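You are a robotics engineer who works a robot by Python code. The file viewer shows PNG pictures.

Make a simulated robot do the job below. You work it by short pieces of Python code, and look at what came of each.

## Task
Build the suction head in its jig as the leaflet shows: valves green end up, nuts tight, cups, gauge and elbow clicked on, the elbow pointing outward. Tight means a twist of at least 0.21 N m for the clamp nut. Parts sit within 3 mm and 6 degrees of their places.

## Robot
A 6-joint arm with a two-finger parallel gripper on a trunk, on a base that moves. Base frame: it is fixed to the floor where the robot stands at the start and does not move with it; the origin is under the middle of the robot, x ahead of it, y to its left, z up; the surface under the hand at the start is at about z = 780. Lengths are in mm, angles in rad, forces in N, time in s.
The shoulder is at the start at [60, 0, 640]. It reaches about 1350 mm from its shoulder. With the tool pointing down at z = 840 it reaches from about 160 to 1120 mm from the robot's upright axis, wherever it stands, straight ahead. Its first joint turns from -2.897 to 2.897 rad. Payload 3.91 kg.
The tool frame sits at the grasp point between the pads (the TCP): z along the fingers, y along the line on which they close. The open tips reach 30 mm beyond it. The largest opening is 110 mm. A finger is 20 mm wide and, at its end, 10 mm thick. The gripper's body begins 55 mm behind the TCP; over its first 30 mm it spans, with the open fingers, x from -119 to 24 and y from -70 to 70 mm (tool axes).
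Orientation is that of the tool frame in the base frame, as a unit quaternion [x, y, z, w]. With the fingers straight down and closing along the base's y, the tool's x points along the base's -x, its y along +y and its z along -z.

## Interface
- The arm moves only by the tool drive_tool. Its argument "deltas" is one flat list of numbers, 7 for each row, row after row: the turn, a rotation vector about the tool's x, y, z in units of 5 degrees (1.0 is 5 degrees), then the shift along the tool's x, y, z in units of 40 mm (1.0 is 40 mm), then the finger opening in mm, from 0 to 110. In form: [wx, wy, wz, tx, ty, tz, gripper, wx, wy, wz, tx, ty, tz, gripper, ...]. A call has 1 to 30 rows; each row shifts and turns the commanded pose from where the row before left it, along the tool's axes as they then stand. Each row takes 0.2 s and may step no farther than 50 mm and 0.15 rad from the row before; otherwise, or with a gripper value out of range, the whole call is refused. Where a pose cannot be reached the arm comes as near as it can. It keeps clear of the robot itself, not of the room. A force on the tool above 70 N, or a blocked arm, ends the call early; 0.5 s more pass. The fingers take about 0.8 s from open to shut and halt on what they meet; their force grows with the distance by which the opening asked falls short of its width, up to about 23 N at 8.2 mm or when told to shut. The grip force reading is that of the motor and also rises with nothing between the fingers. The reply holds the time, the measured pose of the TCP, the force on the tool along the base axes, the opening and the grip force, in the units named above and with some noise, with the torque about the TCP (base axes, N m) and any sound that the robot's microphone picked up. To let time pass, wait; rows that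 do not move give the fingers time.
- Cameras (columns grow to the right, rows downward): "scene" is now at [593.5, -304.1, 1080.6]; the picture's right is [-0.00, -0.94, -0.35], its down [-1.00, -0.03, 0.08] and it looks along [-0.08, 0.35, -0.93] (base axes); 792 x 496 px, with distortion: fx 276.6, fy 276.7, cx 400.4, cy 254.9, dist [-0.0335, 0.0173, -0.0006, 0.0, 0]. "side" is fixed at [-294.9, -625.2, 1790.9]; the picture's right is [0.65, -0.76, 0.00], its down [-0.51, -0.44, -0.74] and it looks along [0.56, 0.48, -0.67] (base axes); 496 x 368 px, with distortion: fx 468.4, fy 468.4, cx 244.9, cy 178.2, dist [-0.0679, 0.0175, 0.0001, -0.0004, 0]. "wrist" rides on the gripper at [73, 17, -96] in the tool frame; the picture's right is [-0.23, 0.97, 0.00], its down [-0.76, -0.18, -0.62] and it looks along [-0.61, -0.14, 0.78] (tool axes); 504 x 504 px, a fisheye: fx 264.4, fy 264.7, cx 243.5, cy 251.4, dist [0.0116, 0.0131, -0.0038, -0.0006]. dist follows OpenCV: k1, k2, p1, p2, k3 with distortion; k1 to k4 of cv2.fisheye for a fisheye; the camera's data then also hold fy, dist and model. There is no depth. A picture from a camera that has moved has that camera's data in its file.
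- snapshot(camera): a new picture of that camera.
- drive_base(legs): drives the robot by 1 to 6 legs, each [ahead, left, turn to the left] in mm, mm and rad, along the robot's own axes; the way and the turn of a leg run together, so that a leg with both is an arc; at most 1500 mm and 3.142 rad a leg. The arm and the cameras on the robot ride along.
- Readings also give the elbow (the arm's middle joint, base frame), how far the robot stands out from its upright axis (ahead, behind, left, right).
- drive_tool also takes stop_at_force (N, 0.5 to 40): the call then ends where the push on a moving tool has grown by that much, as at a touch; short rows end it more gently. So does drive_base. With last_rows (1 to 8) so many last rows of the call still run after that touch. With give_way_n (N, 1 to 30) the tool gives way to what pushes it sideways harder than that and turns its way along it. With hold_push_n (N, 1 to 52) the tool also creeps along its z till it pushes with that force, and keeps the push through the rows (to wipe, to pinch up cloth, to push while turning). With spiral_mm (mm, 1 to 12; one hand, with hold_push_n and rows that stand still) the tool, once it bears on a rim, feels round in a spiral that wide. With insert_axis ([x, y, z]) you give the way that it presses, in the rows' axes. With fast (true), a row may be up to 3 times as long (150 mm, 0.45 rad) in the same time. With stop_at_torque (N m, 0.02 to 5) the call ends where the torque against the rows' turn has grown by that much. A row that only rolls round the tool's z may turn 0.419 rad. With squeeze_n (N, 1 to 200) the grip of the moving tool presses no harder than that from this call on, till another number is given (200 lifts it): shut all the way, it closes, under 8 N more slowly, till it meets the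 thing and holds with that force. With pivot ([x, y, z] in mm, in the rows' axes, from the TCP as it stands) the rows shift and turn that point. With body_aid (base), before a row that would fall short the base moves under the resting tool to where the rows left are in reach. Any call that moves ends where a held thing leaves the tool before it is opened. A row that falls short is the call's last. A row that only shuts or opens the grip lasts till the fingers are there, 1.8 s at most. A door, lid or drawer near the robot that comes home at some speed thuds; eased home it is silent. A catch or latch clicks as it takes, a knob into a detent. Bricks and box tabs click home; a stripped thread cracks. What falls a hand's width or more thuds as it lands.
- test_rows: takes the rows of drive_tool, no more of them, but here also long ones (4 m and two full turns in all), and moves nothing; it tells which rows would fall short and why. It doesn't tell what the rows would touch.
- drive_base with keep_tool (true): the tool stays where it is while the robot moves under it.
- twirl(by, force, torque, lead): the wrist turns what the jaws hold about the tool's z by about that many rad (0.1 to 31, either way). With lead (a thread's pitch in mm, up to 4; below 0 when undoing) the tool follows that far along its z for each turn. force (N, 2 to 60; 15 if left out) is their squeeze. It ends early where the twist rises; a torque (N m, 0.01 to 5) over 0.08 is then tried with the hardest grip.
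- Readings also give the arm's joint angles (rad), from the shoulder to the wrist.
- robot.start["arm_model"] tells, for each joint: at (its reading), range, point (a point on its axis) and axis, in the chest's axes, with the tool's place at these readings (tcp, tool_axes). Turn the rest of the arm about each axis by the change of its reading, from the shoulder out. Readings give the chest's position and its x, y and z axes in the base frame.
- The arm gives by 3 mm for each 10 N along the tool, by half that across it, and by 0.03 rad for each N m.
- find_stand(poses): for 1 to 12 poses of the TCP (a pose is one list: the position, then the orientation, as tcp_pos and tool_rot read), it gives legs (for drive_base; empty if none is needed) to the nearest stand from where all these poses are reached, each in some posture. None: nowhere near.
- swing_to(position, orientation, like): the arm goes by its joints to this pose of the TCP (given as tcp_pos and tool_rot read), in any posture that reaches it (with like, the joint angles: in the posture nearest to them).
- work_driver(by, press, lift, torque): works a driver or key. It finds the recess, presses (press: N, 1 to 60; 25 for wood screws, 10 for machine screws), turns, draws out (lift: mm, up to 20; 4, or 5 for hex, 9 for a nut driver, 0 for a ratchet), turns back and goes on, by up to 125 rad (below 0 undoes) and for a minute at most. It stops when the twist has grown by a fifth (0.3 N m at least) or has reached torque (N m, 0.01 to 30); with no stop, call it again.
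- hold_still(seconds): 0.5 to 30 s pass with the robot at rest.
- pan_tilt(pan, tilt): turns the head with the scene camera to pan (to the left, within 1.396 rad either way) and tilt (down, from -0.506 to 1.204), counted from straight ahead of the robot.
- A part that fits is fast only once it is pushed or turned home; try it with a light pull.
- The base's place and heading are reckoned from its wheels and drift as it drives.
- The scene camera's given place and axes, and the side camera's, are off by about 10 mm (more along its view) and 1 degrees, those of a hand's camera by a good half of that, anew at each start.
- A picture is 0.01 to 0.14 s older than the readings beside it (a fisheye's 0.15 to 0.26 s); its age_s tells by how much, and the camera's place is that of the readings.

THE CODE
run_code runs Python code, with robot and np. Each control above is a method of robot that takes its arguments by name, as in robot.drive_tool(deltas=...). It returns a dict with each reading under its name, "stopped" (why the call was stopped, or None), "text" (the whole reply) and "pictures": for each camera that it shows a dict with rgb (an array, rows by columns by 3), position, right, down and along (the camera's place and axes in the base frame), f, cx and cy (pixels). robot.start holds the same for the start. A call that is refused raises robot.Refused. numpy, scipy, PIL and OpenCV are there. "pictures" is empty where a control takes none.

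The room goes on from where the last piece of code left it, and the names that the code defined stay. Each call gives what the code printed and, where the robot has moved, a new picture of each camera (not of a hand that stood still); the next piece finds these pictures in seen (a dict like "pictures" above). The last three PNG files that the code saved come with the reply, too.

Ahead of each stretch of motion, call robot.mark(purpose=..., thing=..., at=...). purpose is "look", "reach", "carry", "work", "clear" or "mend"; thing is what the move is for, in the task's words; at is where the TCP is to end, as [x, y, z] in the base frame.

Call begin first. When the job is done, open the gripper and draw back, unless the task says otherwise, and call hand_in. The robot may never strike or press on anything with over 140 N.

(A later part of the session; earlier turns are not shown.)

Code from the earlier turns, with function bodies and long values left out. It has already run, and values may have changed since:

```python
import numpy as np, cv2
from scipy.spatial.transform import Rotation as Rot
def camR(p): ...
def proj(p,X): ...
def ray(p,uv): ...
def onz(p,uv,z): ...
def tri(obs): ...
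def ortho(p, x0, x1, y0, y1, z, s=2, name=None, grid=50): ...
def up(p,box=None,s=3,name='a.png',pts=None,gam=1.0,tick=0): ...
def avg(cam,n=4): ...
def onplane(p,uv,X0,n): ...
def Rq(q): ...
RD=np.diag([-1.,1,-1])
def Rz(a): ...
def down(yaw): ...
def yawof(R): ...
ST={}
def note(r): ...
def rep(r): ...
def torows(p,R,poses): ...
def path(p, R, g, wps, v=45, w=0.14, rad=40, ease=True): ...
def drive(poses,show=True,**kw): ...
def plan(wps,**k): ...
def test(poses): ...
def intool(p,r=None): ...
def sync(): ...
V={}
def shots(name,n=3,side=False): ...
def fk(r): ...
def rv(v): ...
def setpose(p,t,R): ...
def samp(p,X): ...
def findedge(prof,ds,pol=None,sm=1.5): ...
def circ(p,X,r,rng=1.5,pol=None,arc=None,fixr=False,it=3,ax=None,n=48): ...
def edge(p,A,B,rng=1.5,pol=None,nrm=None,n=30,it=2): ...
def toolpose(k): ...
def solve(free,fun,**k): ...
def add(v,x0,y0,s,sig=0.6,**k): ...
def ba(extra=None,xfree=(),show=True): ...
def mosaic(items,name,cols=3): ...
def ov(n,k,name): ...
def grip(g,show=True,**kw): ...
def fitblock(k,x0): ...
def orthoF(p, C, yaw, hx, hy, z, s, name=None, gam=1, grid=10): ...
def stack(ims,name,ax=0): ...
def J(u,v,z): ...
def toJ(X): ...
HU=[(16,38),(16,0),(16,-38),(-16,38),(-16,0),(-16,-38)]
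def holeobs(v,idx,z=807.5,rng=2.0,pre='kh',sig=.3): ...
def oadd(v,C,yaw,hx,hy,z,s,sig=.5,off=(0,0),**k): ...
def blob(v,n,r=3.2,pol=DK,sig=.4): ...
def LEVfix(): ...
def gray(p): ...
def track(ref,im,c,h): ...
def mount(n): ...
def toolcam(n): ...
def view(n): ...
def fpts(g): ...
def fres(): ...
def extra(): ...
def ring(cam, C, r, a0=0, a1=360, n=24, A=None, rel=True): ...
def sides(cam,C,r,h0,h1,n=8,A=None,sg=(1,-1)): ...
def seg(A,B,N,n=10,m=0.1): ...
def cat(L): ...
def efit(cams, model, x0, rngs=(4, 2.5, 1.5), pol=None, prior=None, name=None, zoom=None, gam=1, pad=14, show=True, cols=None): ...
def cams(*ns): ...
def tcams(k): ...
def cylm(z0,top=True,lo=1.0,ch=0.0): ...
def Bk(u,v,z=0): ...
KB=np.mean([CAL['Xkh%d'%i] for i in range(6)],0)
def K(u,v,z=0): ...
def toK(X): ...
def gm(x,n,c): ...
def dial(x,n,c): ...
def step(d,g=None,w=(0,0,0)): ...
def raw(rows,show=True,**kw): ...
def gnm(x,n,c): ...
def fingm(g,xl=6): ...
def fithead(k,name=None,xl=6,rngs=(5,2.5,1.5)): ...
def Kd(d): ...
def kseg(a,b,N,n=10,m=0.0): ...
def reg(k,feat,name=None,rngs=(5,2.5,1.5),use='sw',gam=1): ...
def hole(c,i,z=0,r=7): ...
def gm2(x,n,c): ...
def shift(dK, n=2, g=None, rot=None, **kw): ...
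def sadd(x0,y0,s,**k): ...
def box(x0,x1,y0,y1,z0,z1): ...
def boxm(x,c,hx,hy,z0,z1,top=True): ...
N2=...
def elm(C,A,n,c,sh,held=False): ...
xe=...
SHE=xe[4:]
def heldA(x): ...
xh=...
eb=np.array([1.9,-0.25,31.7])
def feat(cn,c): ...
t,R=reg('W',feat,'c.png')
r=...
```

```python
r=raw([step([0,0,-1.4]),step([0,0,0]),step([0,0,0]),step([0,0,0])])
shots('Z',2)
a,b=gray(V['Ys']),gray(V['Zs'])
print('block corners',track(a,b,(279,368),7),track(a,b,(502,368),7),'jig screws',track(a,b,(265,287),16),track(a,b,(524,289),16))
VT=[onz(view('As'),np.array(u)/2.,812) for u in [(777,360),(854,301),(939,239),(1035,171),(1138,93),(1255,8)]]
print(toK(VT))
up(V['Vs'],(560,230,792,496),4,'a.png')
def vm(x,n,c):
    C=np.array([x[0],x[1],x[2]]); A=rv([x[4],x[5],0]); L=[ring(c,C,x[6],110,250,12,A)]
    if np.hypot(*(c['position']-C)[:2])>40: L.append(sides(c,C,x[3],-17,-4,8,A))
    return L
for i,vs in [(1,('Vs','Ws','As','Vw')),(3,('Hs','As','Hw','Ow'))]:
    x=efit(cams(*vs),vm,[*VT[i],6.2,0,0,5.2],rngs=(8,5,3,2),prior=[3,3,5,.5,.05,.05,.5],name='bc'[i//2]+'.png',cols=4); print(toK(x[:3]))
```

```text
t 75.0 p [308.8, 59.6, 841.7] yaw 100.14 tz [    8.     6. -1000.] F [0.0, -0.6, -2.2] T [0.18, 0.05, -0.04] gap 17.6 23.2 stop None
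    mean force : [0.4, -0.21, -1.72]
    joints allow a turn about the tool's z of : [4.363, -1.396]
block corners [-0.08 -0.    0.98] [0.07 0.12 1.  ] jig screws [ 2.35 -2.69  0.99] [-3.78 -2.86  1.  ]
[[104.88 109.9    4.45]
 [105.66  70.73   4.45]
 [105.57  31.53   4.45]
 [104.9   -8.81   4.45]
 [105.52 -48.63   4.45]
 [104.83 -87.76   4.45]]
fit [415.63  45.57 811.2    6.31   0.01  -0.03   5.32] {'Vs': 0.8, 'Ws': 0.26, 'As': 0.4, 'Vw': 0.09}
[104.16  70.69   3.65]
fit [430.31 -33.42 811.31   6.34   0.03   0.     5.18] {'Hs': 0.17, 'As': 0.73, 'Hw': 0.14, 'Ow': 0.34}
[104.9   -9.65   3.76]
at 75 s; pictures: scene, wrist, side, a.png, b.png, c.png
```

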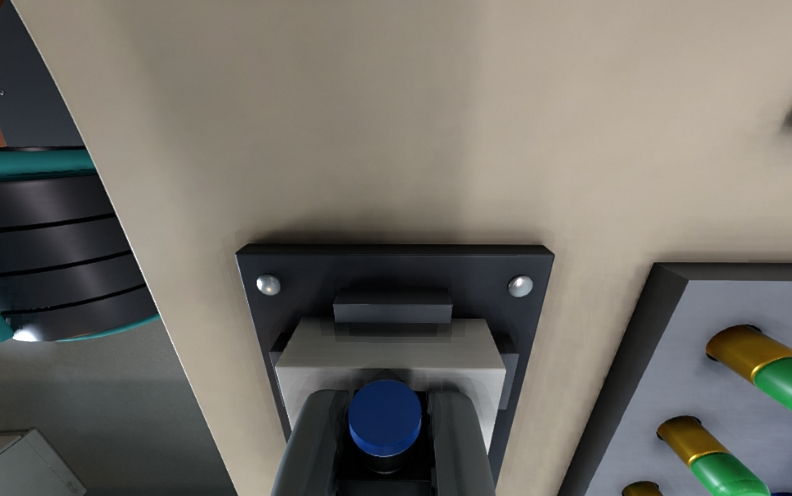

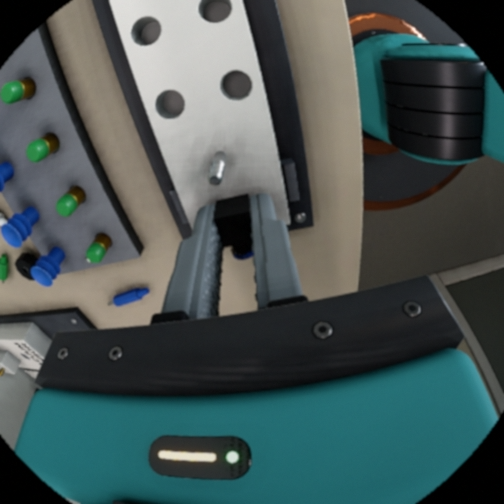

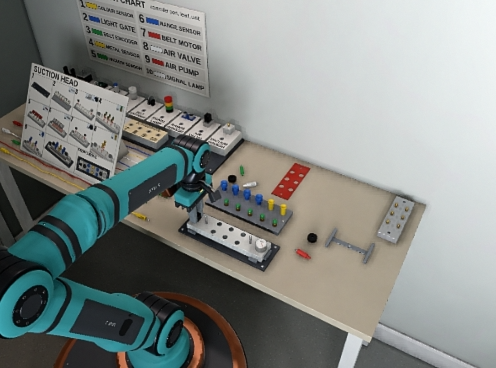

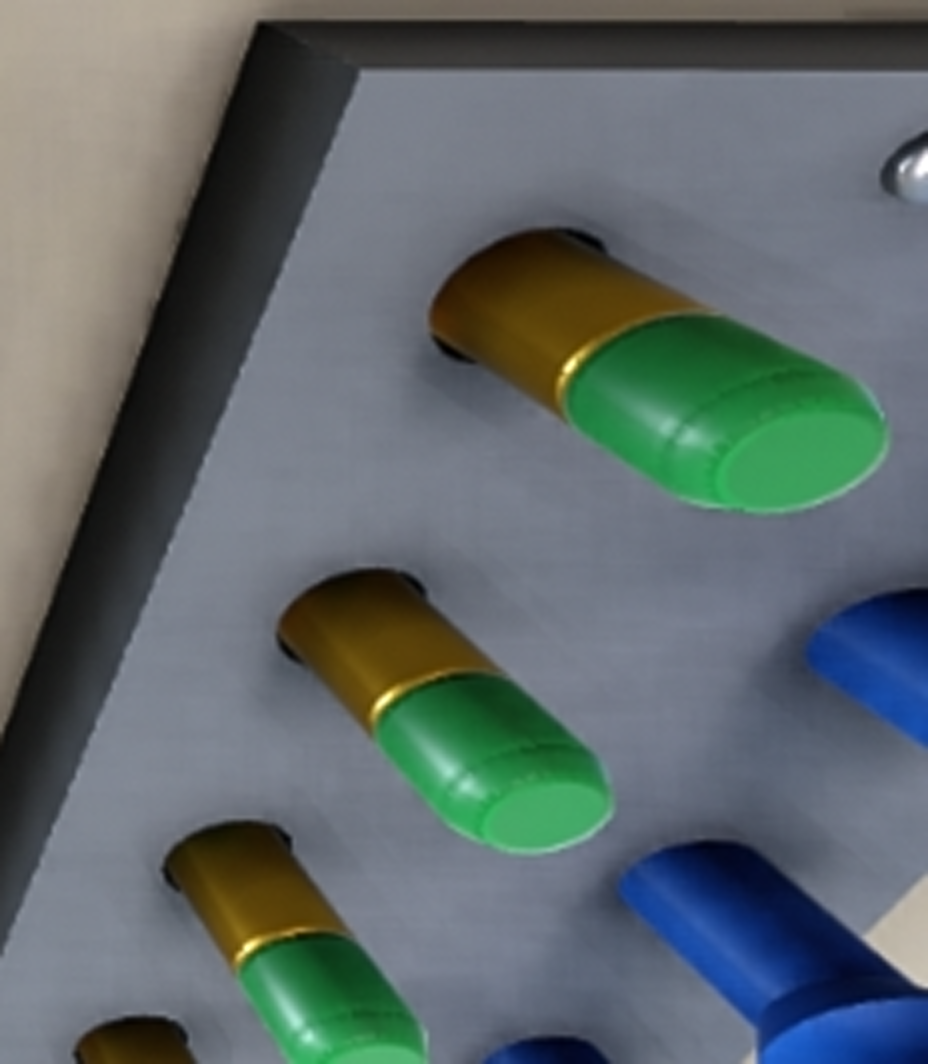

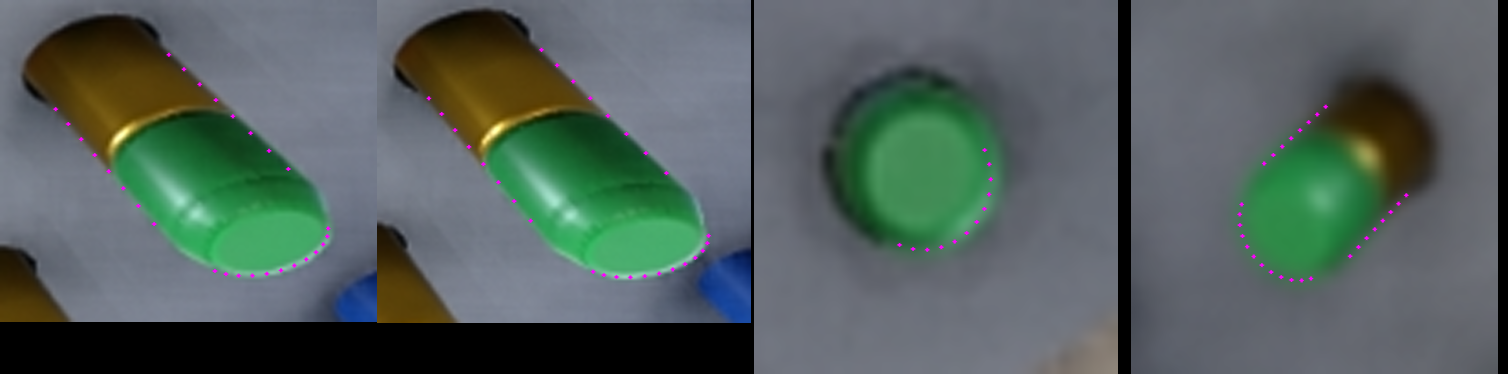

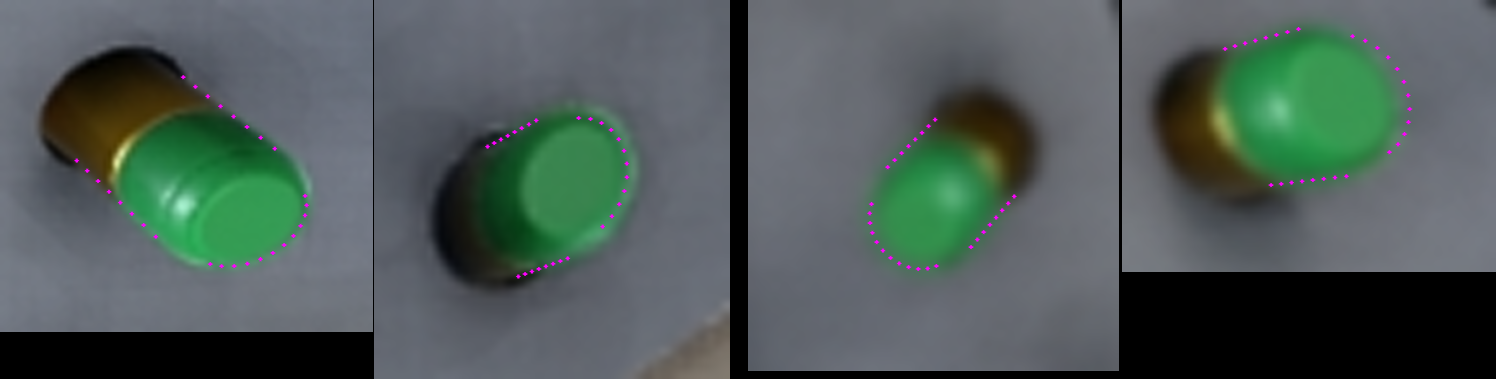

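```python
def adapt(a=0.5):
    d=ST['p']-ST['cp']; w=Rot.from_matrix(ST['R']@ST['cR'].T).as_rotvec()
    ST['cp']=ST['cp']+a*d; ST['cR']=rv(a*w)@ST['cR']; print('  M-C',d,w*1000)
def fl(v): return [float(round(x,1)) for x in v]
robot.mark(purpose="clear",thing="elbow",at=[308,59,875])
r=raw([step([0,0,1.6]),step([0,0,0],28)])
adapt(0.7)
VK=[(104.7,110.4-40*i) for i in range(6)]; VZ=811.5; VG=15.
def reach_valve(i,key):
    tg=K(*VK[i]); tg[2]=VZ-VG+30; p=ST['cp']
    robot.mark(purpose="reach",thing="valve",at=fl(tg))
    r=drive(plan([([p[0],p[1],877],None,None,25),([tg[0],tg[1],877],down(100),28,35),([tg[0],tg[1],846],None,28,20),(tg,None,28,12)],rad=14))
    adapt(0.4); shots(key,2); fithead(key)
    t,R=toolpose(key); x0=R.T@(K(*VK[i],VZ-KB[2])-t); print('expected',x0)
    return x0
def vtm(x,n,c,lo=-17):
    A=rv([x[3],x[4],0])@RD; C=x[:3]; L=[ring(c,C,4.9 if n[-1]=='s' else 5.1,115,245,12,A)]
    L.append(sides(c,C,6.25,lo,-4.5,8,A))
    return L
x0=reach_valve(0,'a1')
x=efit(tcams('a1'),vtm,[*x0,0,0],rngs=(7,4,2,1.5),prior=[3,3,3,.03,.03],name='a.png',pad=30)
```

```text
t 75.7 p [308.2, 58.5, 840.8] yaw 99.50 tz [    9.    -5. -1000.] F [0.4, -0.6, -0.2] T [0.02, 0.03, 0.04] gap 27.3 0.1 stop None
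    joints allow a turn about the tool's z of : [4.363, -1.396]
  M-C [ 0.85 -4.09 -0.21] [-4.88 -8.95 -3.6 ]
t 78.5 p [409.6, 84.9, 825.5] yaw 100.23 tz [    1.    -6. -1000.] F [-0.4, 0.2, -0.4] T [-0.02, 0.02, -0.01] gap 27.3 0.0 stop None
    joints allow a turn about the tool's z of : [4.538, -1.396]
  M-C [ 0.33  0.14 -1.  ] [-5.64 -0.49  3.97]
expected [-0.    0.34 14.  ]
fit [ 0.5  -0.01 11.36 -0.02  0.01] {'a1s': 0.73, 'a1w': 0.89}
at 79 s; pictures: scene, wrist, side, a.png
```

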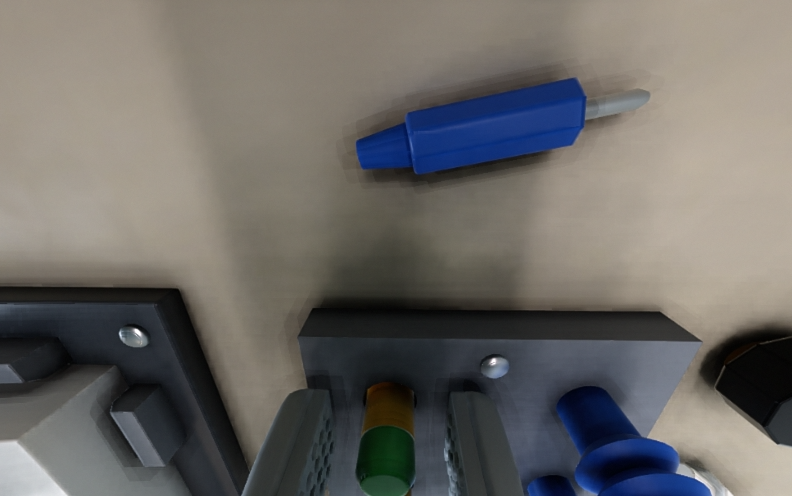

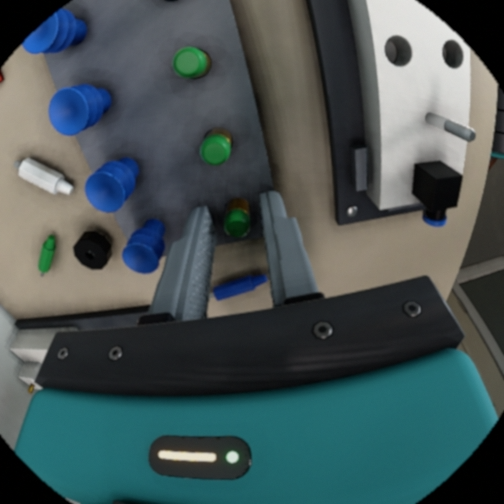

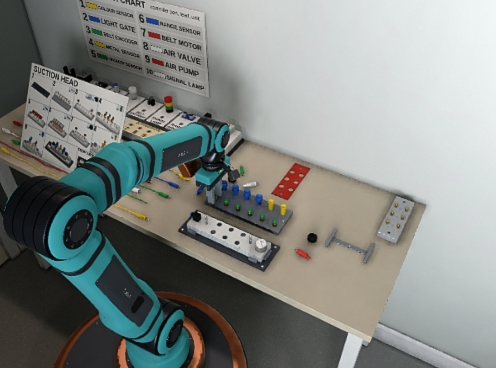

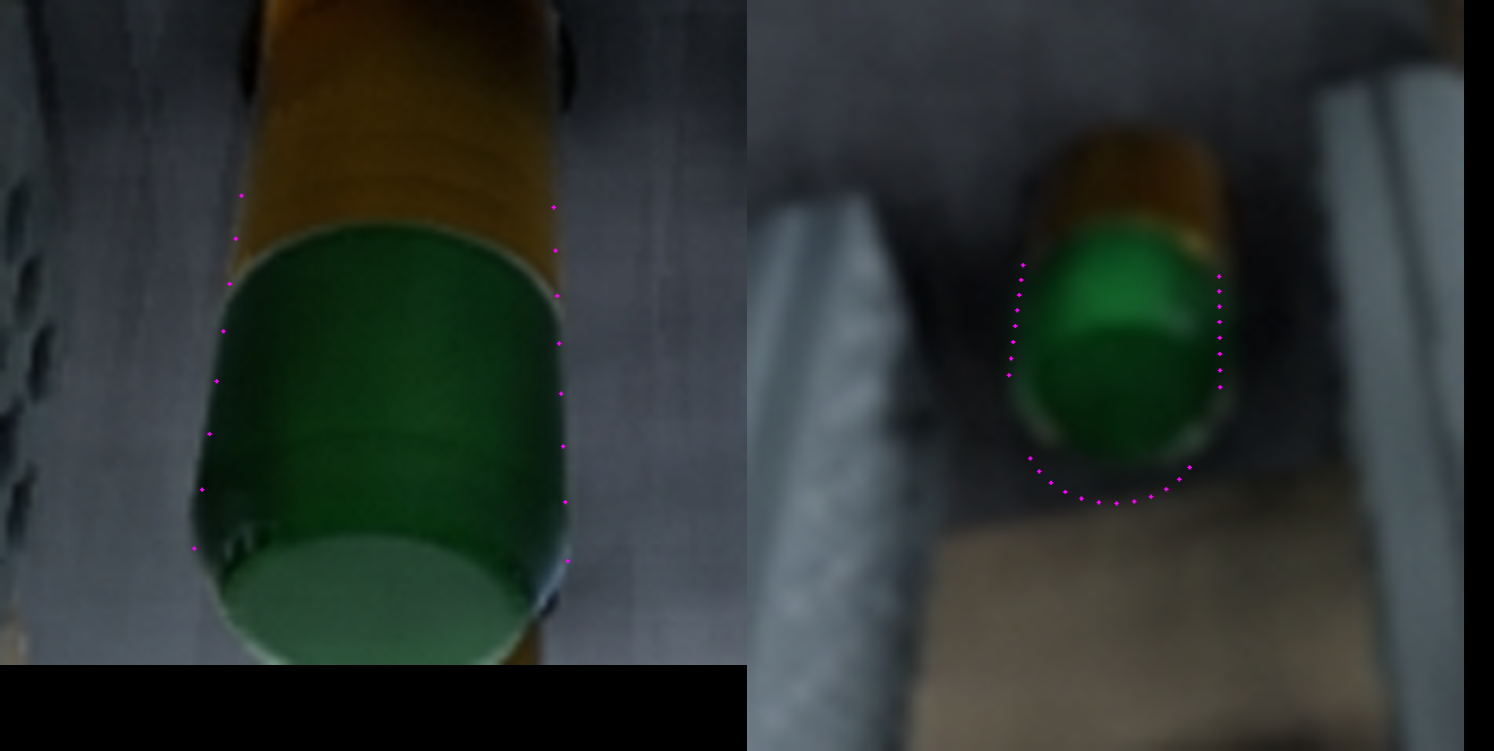

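```python
def chroma(p):
    f=cv2.GaussianBlur(p['rgb'].astype(np.float32),(0,0),.5); R,G,B=f[...,0],f[...,1],f[...,2]
    im=np.stack([128+150*(R-B)/(R+B+12),128+150*(G-R)/(G+R+12),128+40*np.log((R+G+B+20)/200)],-1)
    q=dict(p); q['rgb']=np.clip(im,0,255).astype(np.uint8); return q
def ccams(k): return {n:chroma(c) for n,c in tcams(k).items()}
GL=12.; VR=6.2
def vtm(x,n,c,lo=-19,GL=12.,r=VR):
    A=rv([x[3],x[4],0])@RD; C=x[:3]
    L=[ring(c,C-GL*A[:,2],r,-75,75,16,A),sides(c,C,r,lo,-4.5,10,A)]
    if n[-1]=='w': L.append(ring(c,C,4.7,130,230,8,A))
    else: L.append(ring(c,C,4.55,-70,70,10,A))
    return L
x=efit(ccams('a1'),lambda x,n,c:vtm(x,n,c,GL=x[5],r=x[6]),[.5,0,14,0,0,12,6.2],rngs=(6,4,2,1.5),prior=[3,3,3,.03,.03,2,.3],name='a.png',pad=30)
```

```text
fit [ 0.89  0.25 14.78  0.   -0.03  8.94  6.04] {'a1s': 0.22, 'a1w': 0.35}
at 79 s; pictures: a.png
```

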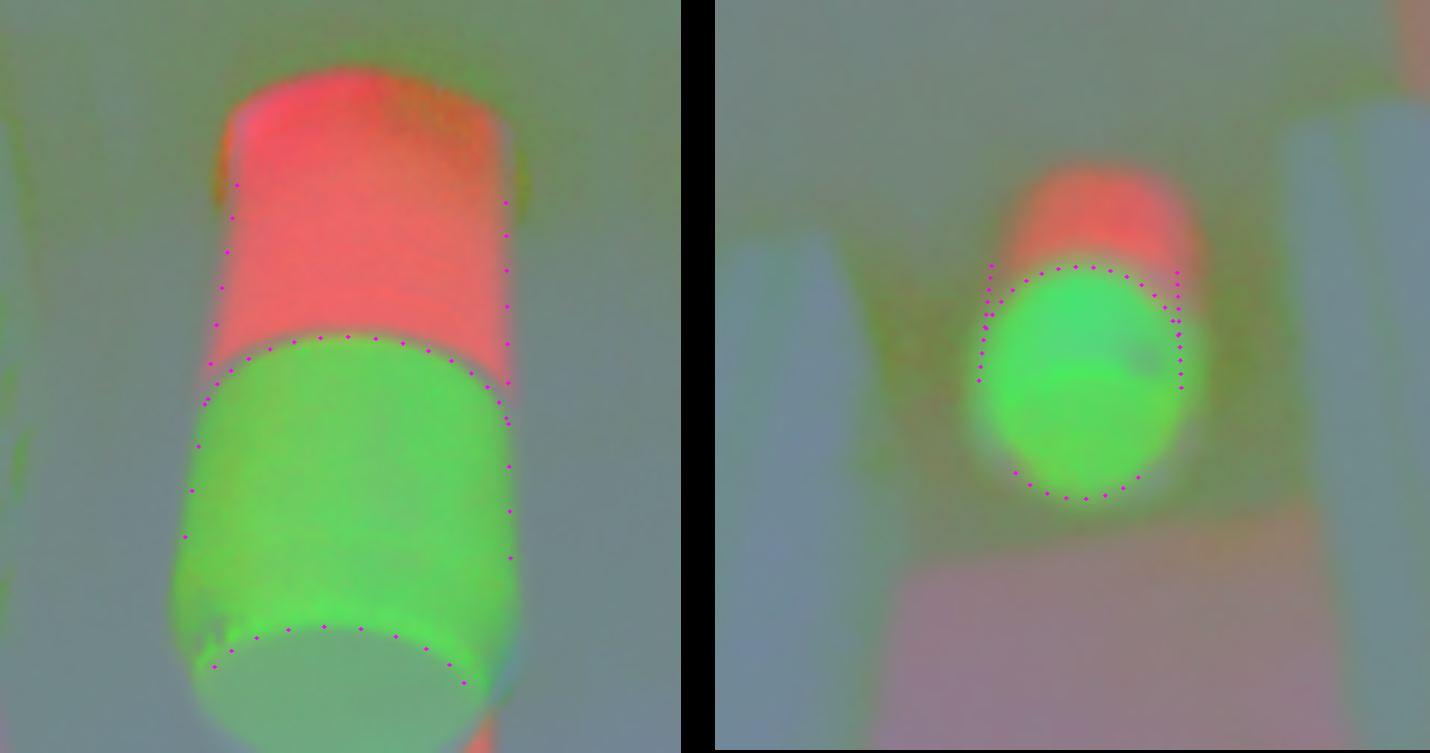

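```python
def take_valve(x,h,key,hz=857):
    d=np.array([x[0] if abs(x[0])>1.2 else 0,x[1] if abs(x[1])>.6 else 0,0])
    rows=([step(d,20)] if np.any(d) else [])+[step([0,0,0],0)]
    r=raw(rows)
    if not 9<r['finger_gap']<13.5: return r
    tg=K(*HU[h]); p=ST['cp']
    robot.mark(purpose="carry",thing="valve",at=fl([tg[0],tg[1],838.5]))
    r=drive(plan([([p[0],p[1],p[2]+12],None,0,8),([p[0],p[1],877],None,0,20),([tg[0],tg[1],877],down(100),0,30),([tg[0],tg[1],hz],None,0,12)],rad=12))
    adapt(0.4); shots(key,3); print(fithead(key,xl=3))
    return r
r=take_valve(x,3,'a2')
mosaic([((V['a2s'],(290,280,490,496),3.5),{'gam':.7}),((V['a2w'],(170,130,300,270),5.4),{'gam':.7})],'a.png',2)
```

```text
t 79.1 p [408.7, 84.9, 826.2] yaw 100.23 tz [    1.    -6. -1000.] F [0.1, 0.0, -0.3] T [-0.03, -0.02, 0.0] gap 11.8 23.4 stop None
    mean force : [0.15, -0.2, -0.19]
    joints allow a turn about the tool's z of : [4.538, -1.396]
t 82.4 p [302.4, -7.2, 857.7] yaw 100.23 tz [   -1.    -2. -1000.] F [-0.1, -0.9, -0.6] T [-0.01, -0.01, 0.0] gap 11.8 23.0 stop None
    joints allow a turn about the tool's z of : [4.712, -1.222]
  M-C [-0.57  0.29  0.7 ] [-1.53  1.29  3.97]
[-4.61 -2.72 -0.44]
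at 82 s; pictures: scene, wrist, side, a.png
```

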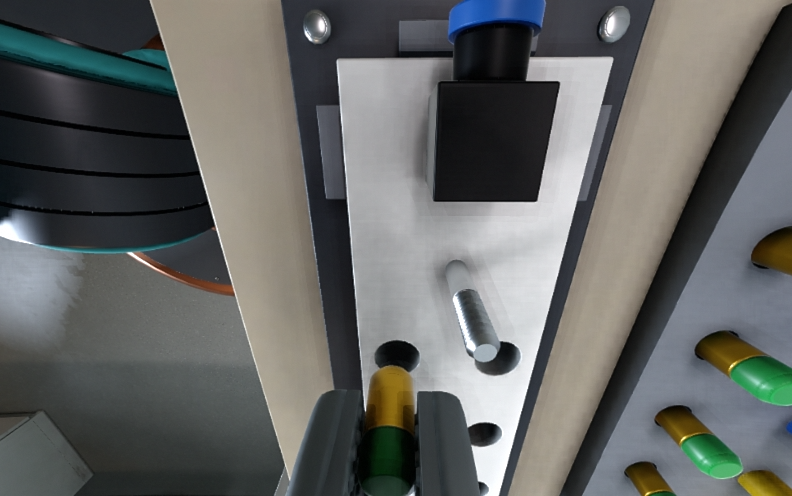

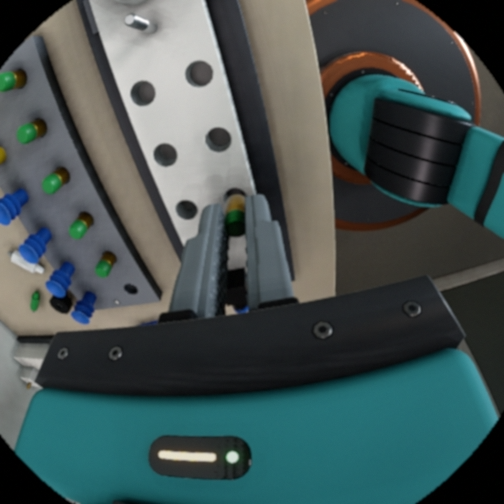

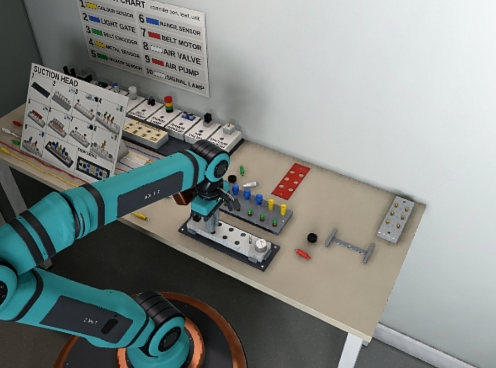

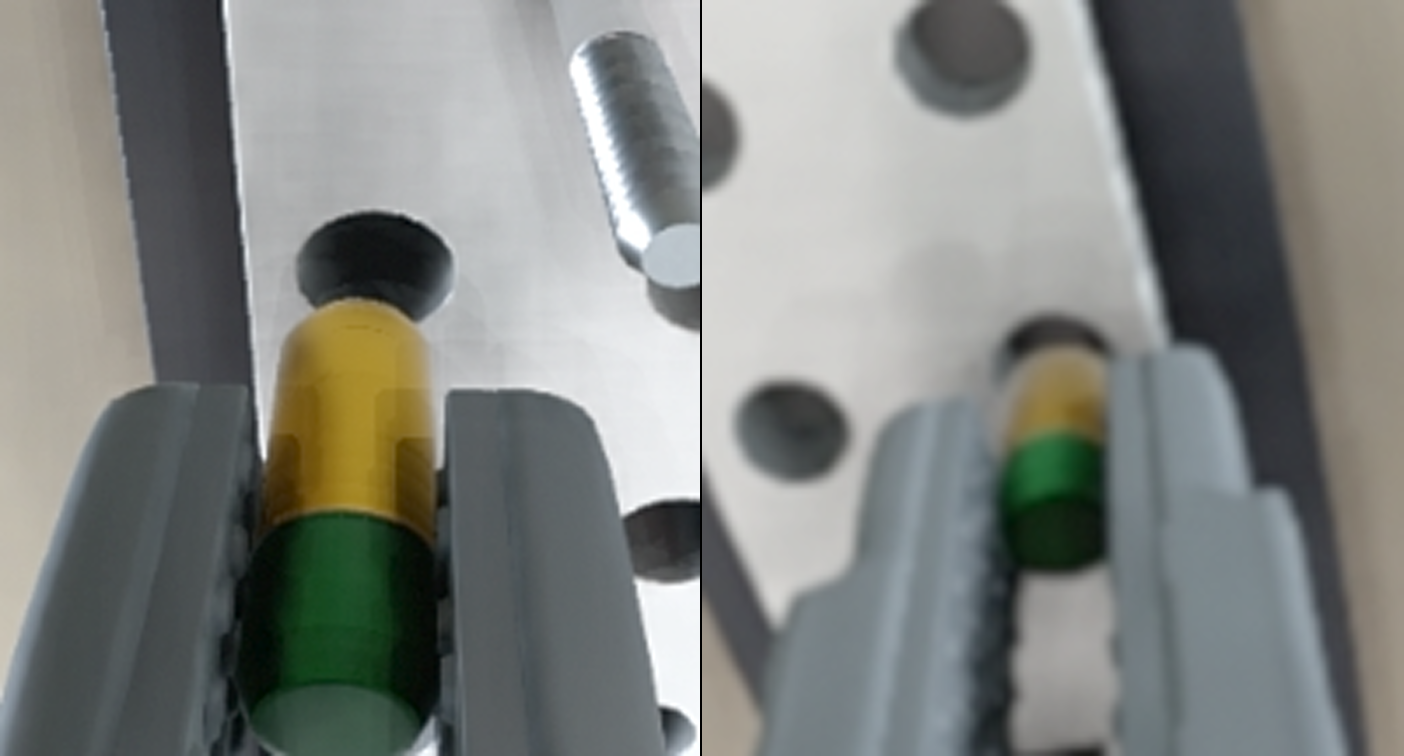

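```python
def vhm(x,n,c,VL=28.,GL=9.6,rb=4.9):
    A=rv([x[3],x[4],0])@RD; C=x[:3]
    L=[ring(c,C-GL*A[:,2],VR,-60,60,14,A)]
    if n[-1]=='w': L+=[ring(c,C,4.7,130,230,8,A),ring(c,C-VL*A[:,2],rb,-50,50,8,A)]
    else: L+=[ring(c,C,4.55,-70,70,10,A),ring(c,C-VL*A[:,2],rb,-50,50,10,A),sides(c,C,VR,-24,-15,6,A)]
    return L
def bfeat(free,vs=(-100,110),sfree=None):
    def feat(cn,c):
        L=[]
        if cn=='s':
            v0=toK(c['position'])[1]
            L=[kseg((s*28,min(v0+5,115),0),(s*28,v0-55,0),(s,0,0),14) for s in (1,-1)]
            L+=[ring(c,K(*HU[i]),7.1,-100,100,16) for i in (sfree or [])]
            return L
        v0=toK(c['position'])[1]
        return [hole(c,i) for i in free]+[kseg((s*28,max(v0-25,-85),0),(s*28,v0+55,0),(s,0,0),14) for s in (1,-1)]
    return feat
t,R=reg('a2',bfeat([0,1,2,4,5],sfree=[3]),'b.png')
x=efit(tcams('a2'),lambda x,n,c:vhm(x,n,c,VL=x[5],GL=x[6]),[.7,0,14.8,0,0,28,9.6],rngs=(5,3,2,1.5),prior=[3,1,3,.01,.05,3,1],name='a.png',pad=20)
vb=x[:3]+rv([x[3],x[4],0])[:,2]*x[5]; print(vb,toK(t+R@vb))
```

```text
fit [-0.37 -0.3  -0.32 -0.99 -1.76  3.    0.52  1.38] {'a2s': 0.1, 'a2w': 0.23}
fit [ 0.84  0.08 14.17 -0.    0.02 29.06  9.27] {'a2s': 0.24, 'a2w': 0.42}
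[ 1.56  0.22 43.22] [-17.26  36.63   6.62]
at 82 s; pictures: b.png, a.png
```

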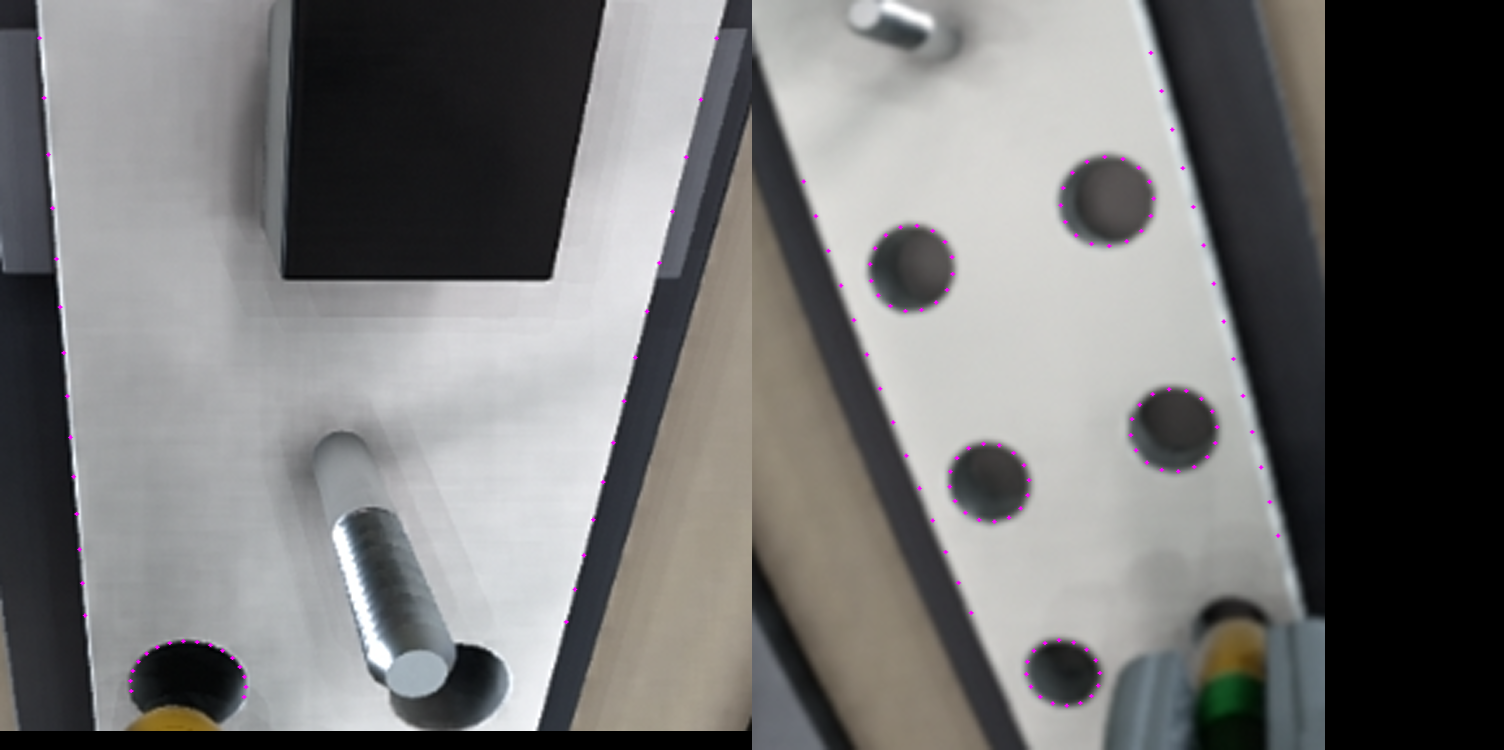

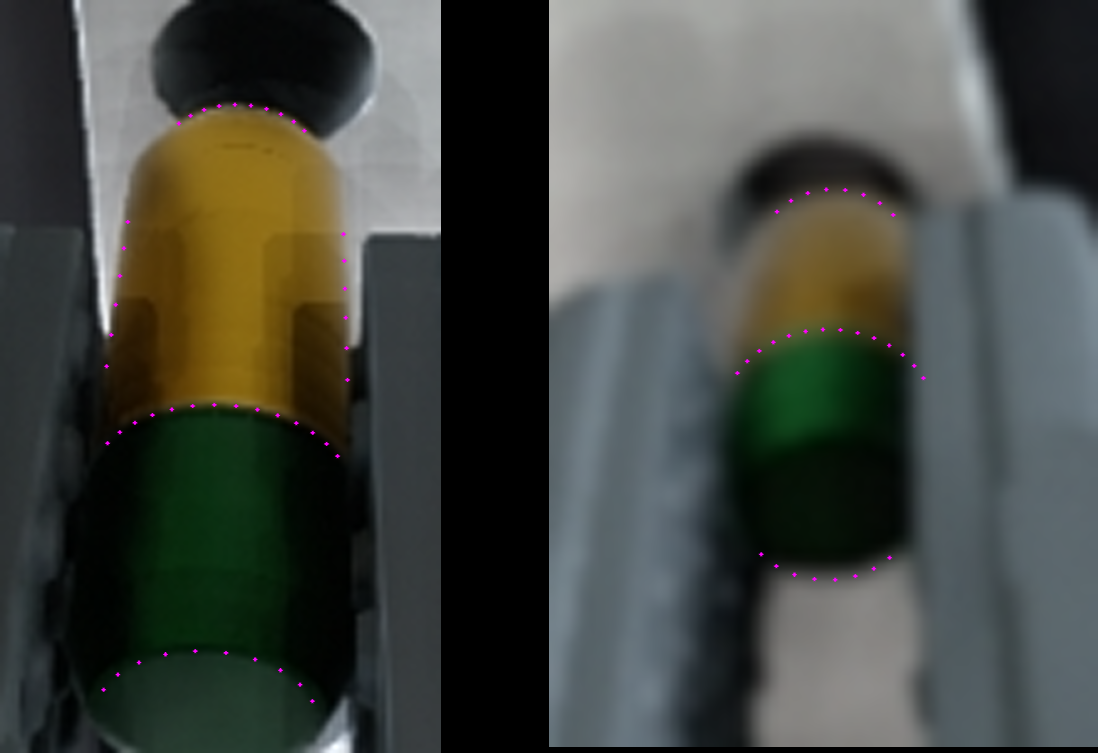

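```python
def insert_rows(dxy,free,total,st=3.0):
    # sideways correction within the first 'free' mm, then straight down
    Rt=ST['R'].T; rows=[step(Rt@Kd([dxy[0]*.7,dxy[1]*.7,-free*.3])),step(Rt@Kd([dxy[0]*.3,dxy[1]*.3,-free*.3])),step(Rt@Kd([0,0,-free*.4]))]
    n=max(1,int(np.ceil((total-free)/st))); return rows+[step(Rt@Kd([0,0,-(total-free)/n]))]*n
tip=toK(t+R@[0,0,29.8])[2]; print(tip)
r=raw(insert_rows([1.3,1.1],4.5,tip-1.5),stop_at_force=6)
shots('a3',2)
```

```text
20.034693929371315
t 84.5 p [304.7, -6.7, 839.1] yaw 100.23 tz [   -1.    -2. -1000.] F [0.0, 0.2, -1.5] T [-0.03, 0.0, 0.01] gap 11.8 22.5 stop None
    joints allow a turn about the tool's z of : [4.712, -1.222]
at 85 s; pictures: scene, wrist, side
```

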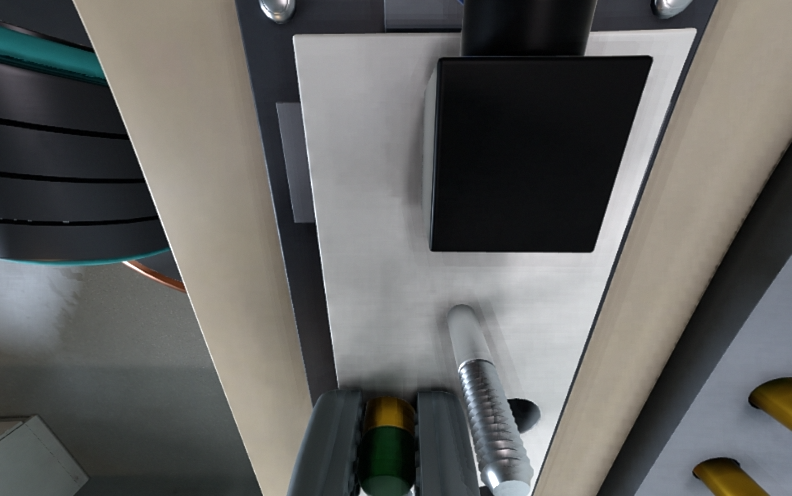

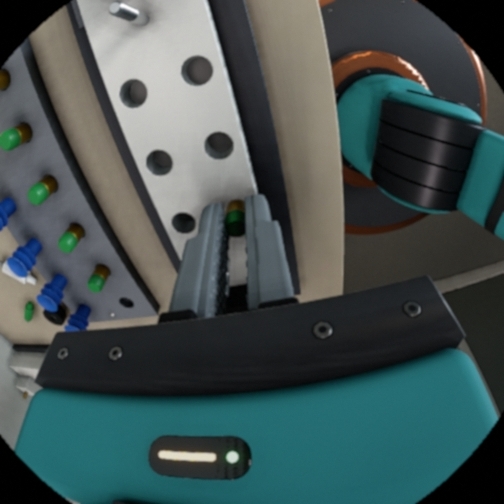

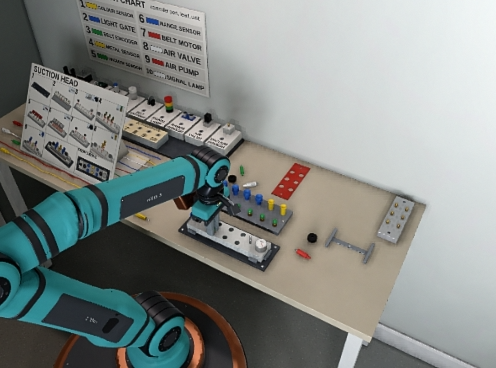

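```python
def release_valve(key):
    robot.mark(purpose="clear",thing="valve",at=fl([ST['p'][0],ST['p'][1],877]))
    r=grip(21); shots(key,2); fithead(key,xl=2)
    t,R=toolpose(key)
    x=efit(ccams(key),lambda x,n,c:vtm(x,n,c,lo=-11,GL=9.1,r=6.05),[0.5,0,16.5,0,0],rngs=(8,5,3,1.5),prior=[3,3,3,.02,.02],name='c.png',pad=30)
    print('valve top',toK(t+R@x[:3]))
def fit_free(key,x0):
    return efit(ccams(key),lambda x,n,c:vtm(x,n,c,GL=9.1,r=6.05),[*(x0+[.5,0,.5]),0,0],rngs=(9,5,3,1.5),prior=[3,3,3,.03,.03],name='a.png',pad=30)
def fit_held(key,x0,free,h):
    t,R=reg(key,bfeat(free,sfree=[h]))
    x=efit(tcams(key),lambda x,n,c:vhm(x,n,c,VL=29.1,GL=9.3),[*x0,0,0],rngs=(6,3,2,1.5),prior=[3,.5,3,.01,.05],name='b.png',pad=30)
    vb=x[:3]+rv([x[3],x[4],0])[:,2]*29.1; k=toK(t+R@vb); d=np.array(HU[h])-k[:2]; tip=toK(t+R@[0,0,29.8])[2]
    print('foot',k,'offset',d,'tips',tip); return d,k[2],tip
release_valve('a4')
x0=reach_valve(1,'b1'); x=fit_free('b1',x0)
if np.abs(x[:3]-x0).max()<2.5:
    r=take_valve(x,0,'b2'); d,hb,tip=fit_held('b2',[x[0] if abs(x[0])<1.2 else 0,0,x[2]],[1,2,4,5],0)
```

```text
t 85.1 p [304.9, -6.7, 839.4] yaw 100.23 tz [   -1.    -2. -1000.] F [0.6, -0.4, -0.4] T [-0.05, -0.01, -0.05] gap 20.9 0.0 stop None
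    mean force : [-0.26, 0.09, -0.4]
    joints allow a turn about the tool's z of : [4.712, -1.222]
fit [ 0.27  0.09 16.54 -0.02  0.01] {'a4s': 0.39, 'a4w': 0.48}
valve top [-14.08  38.16  15.32]
t 88.2 p [416.5, 43.4, 826.2] yaw 100.23 tz [   -1.    -2. -1000.] F [-0.2, -0.2, -0.4] T [-0.03, -0.01, 0.02] gap 28.0 0.0 stop None
    joints allow a turn about the tool's z of : [4.538, -1.396]
  M-C [ 0.29 -1.97 -0.3 ] [-1.53  1.29  3.97]
expected [-2.01 -0.09 14.7 ]
fit [-1.02 -0.86 14.27 -0.    0.03] {'b1s': 0.18, 'b1w': 0.7}
t 89.2 p [416.9, 46.0, 827.0] yaw 100.14 tz [   -4.    -2. -1000.] F [0.3, -0.3, 0.3] T [0.0, -0.01, -0.01] gap 12.3 23.4 stop None
    joints allow a turn about the tool's z of : [4.538, -1.396]
t 91.7 p [332.6, -1.0, 858.0] yaw 100.39 tz [    1.     4. -1000.] F [0.2, -0.1, 0.0] T [0.01, 0.01, 0.0] gap 12.3 23.0 stop None
    joints allow a turn about the tool's z of : [4.712, -1.222]
  M-C [-1.89  0.94  1.  ] [ 4.35 -1.04  6.79]
[-3.33 -2.96 -0.53]
fit [-0.51  0.37 -0.6   0.17 -0.12  4.4  -0.38  1.3 ] {'b2s': 0.19, 'b2w': 0.23}
fit [-0.47 -0.05 14.07  0.    0.03] {'b2s': 0.15, 'b2w': 0.53}
foot [14.06 39.52  6.7 ] offset [ 1.94 -1.52] tips 20.059557210042044
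at 92 s; pictures: scene, wrist, side, c.png, a.png, b.png
```

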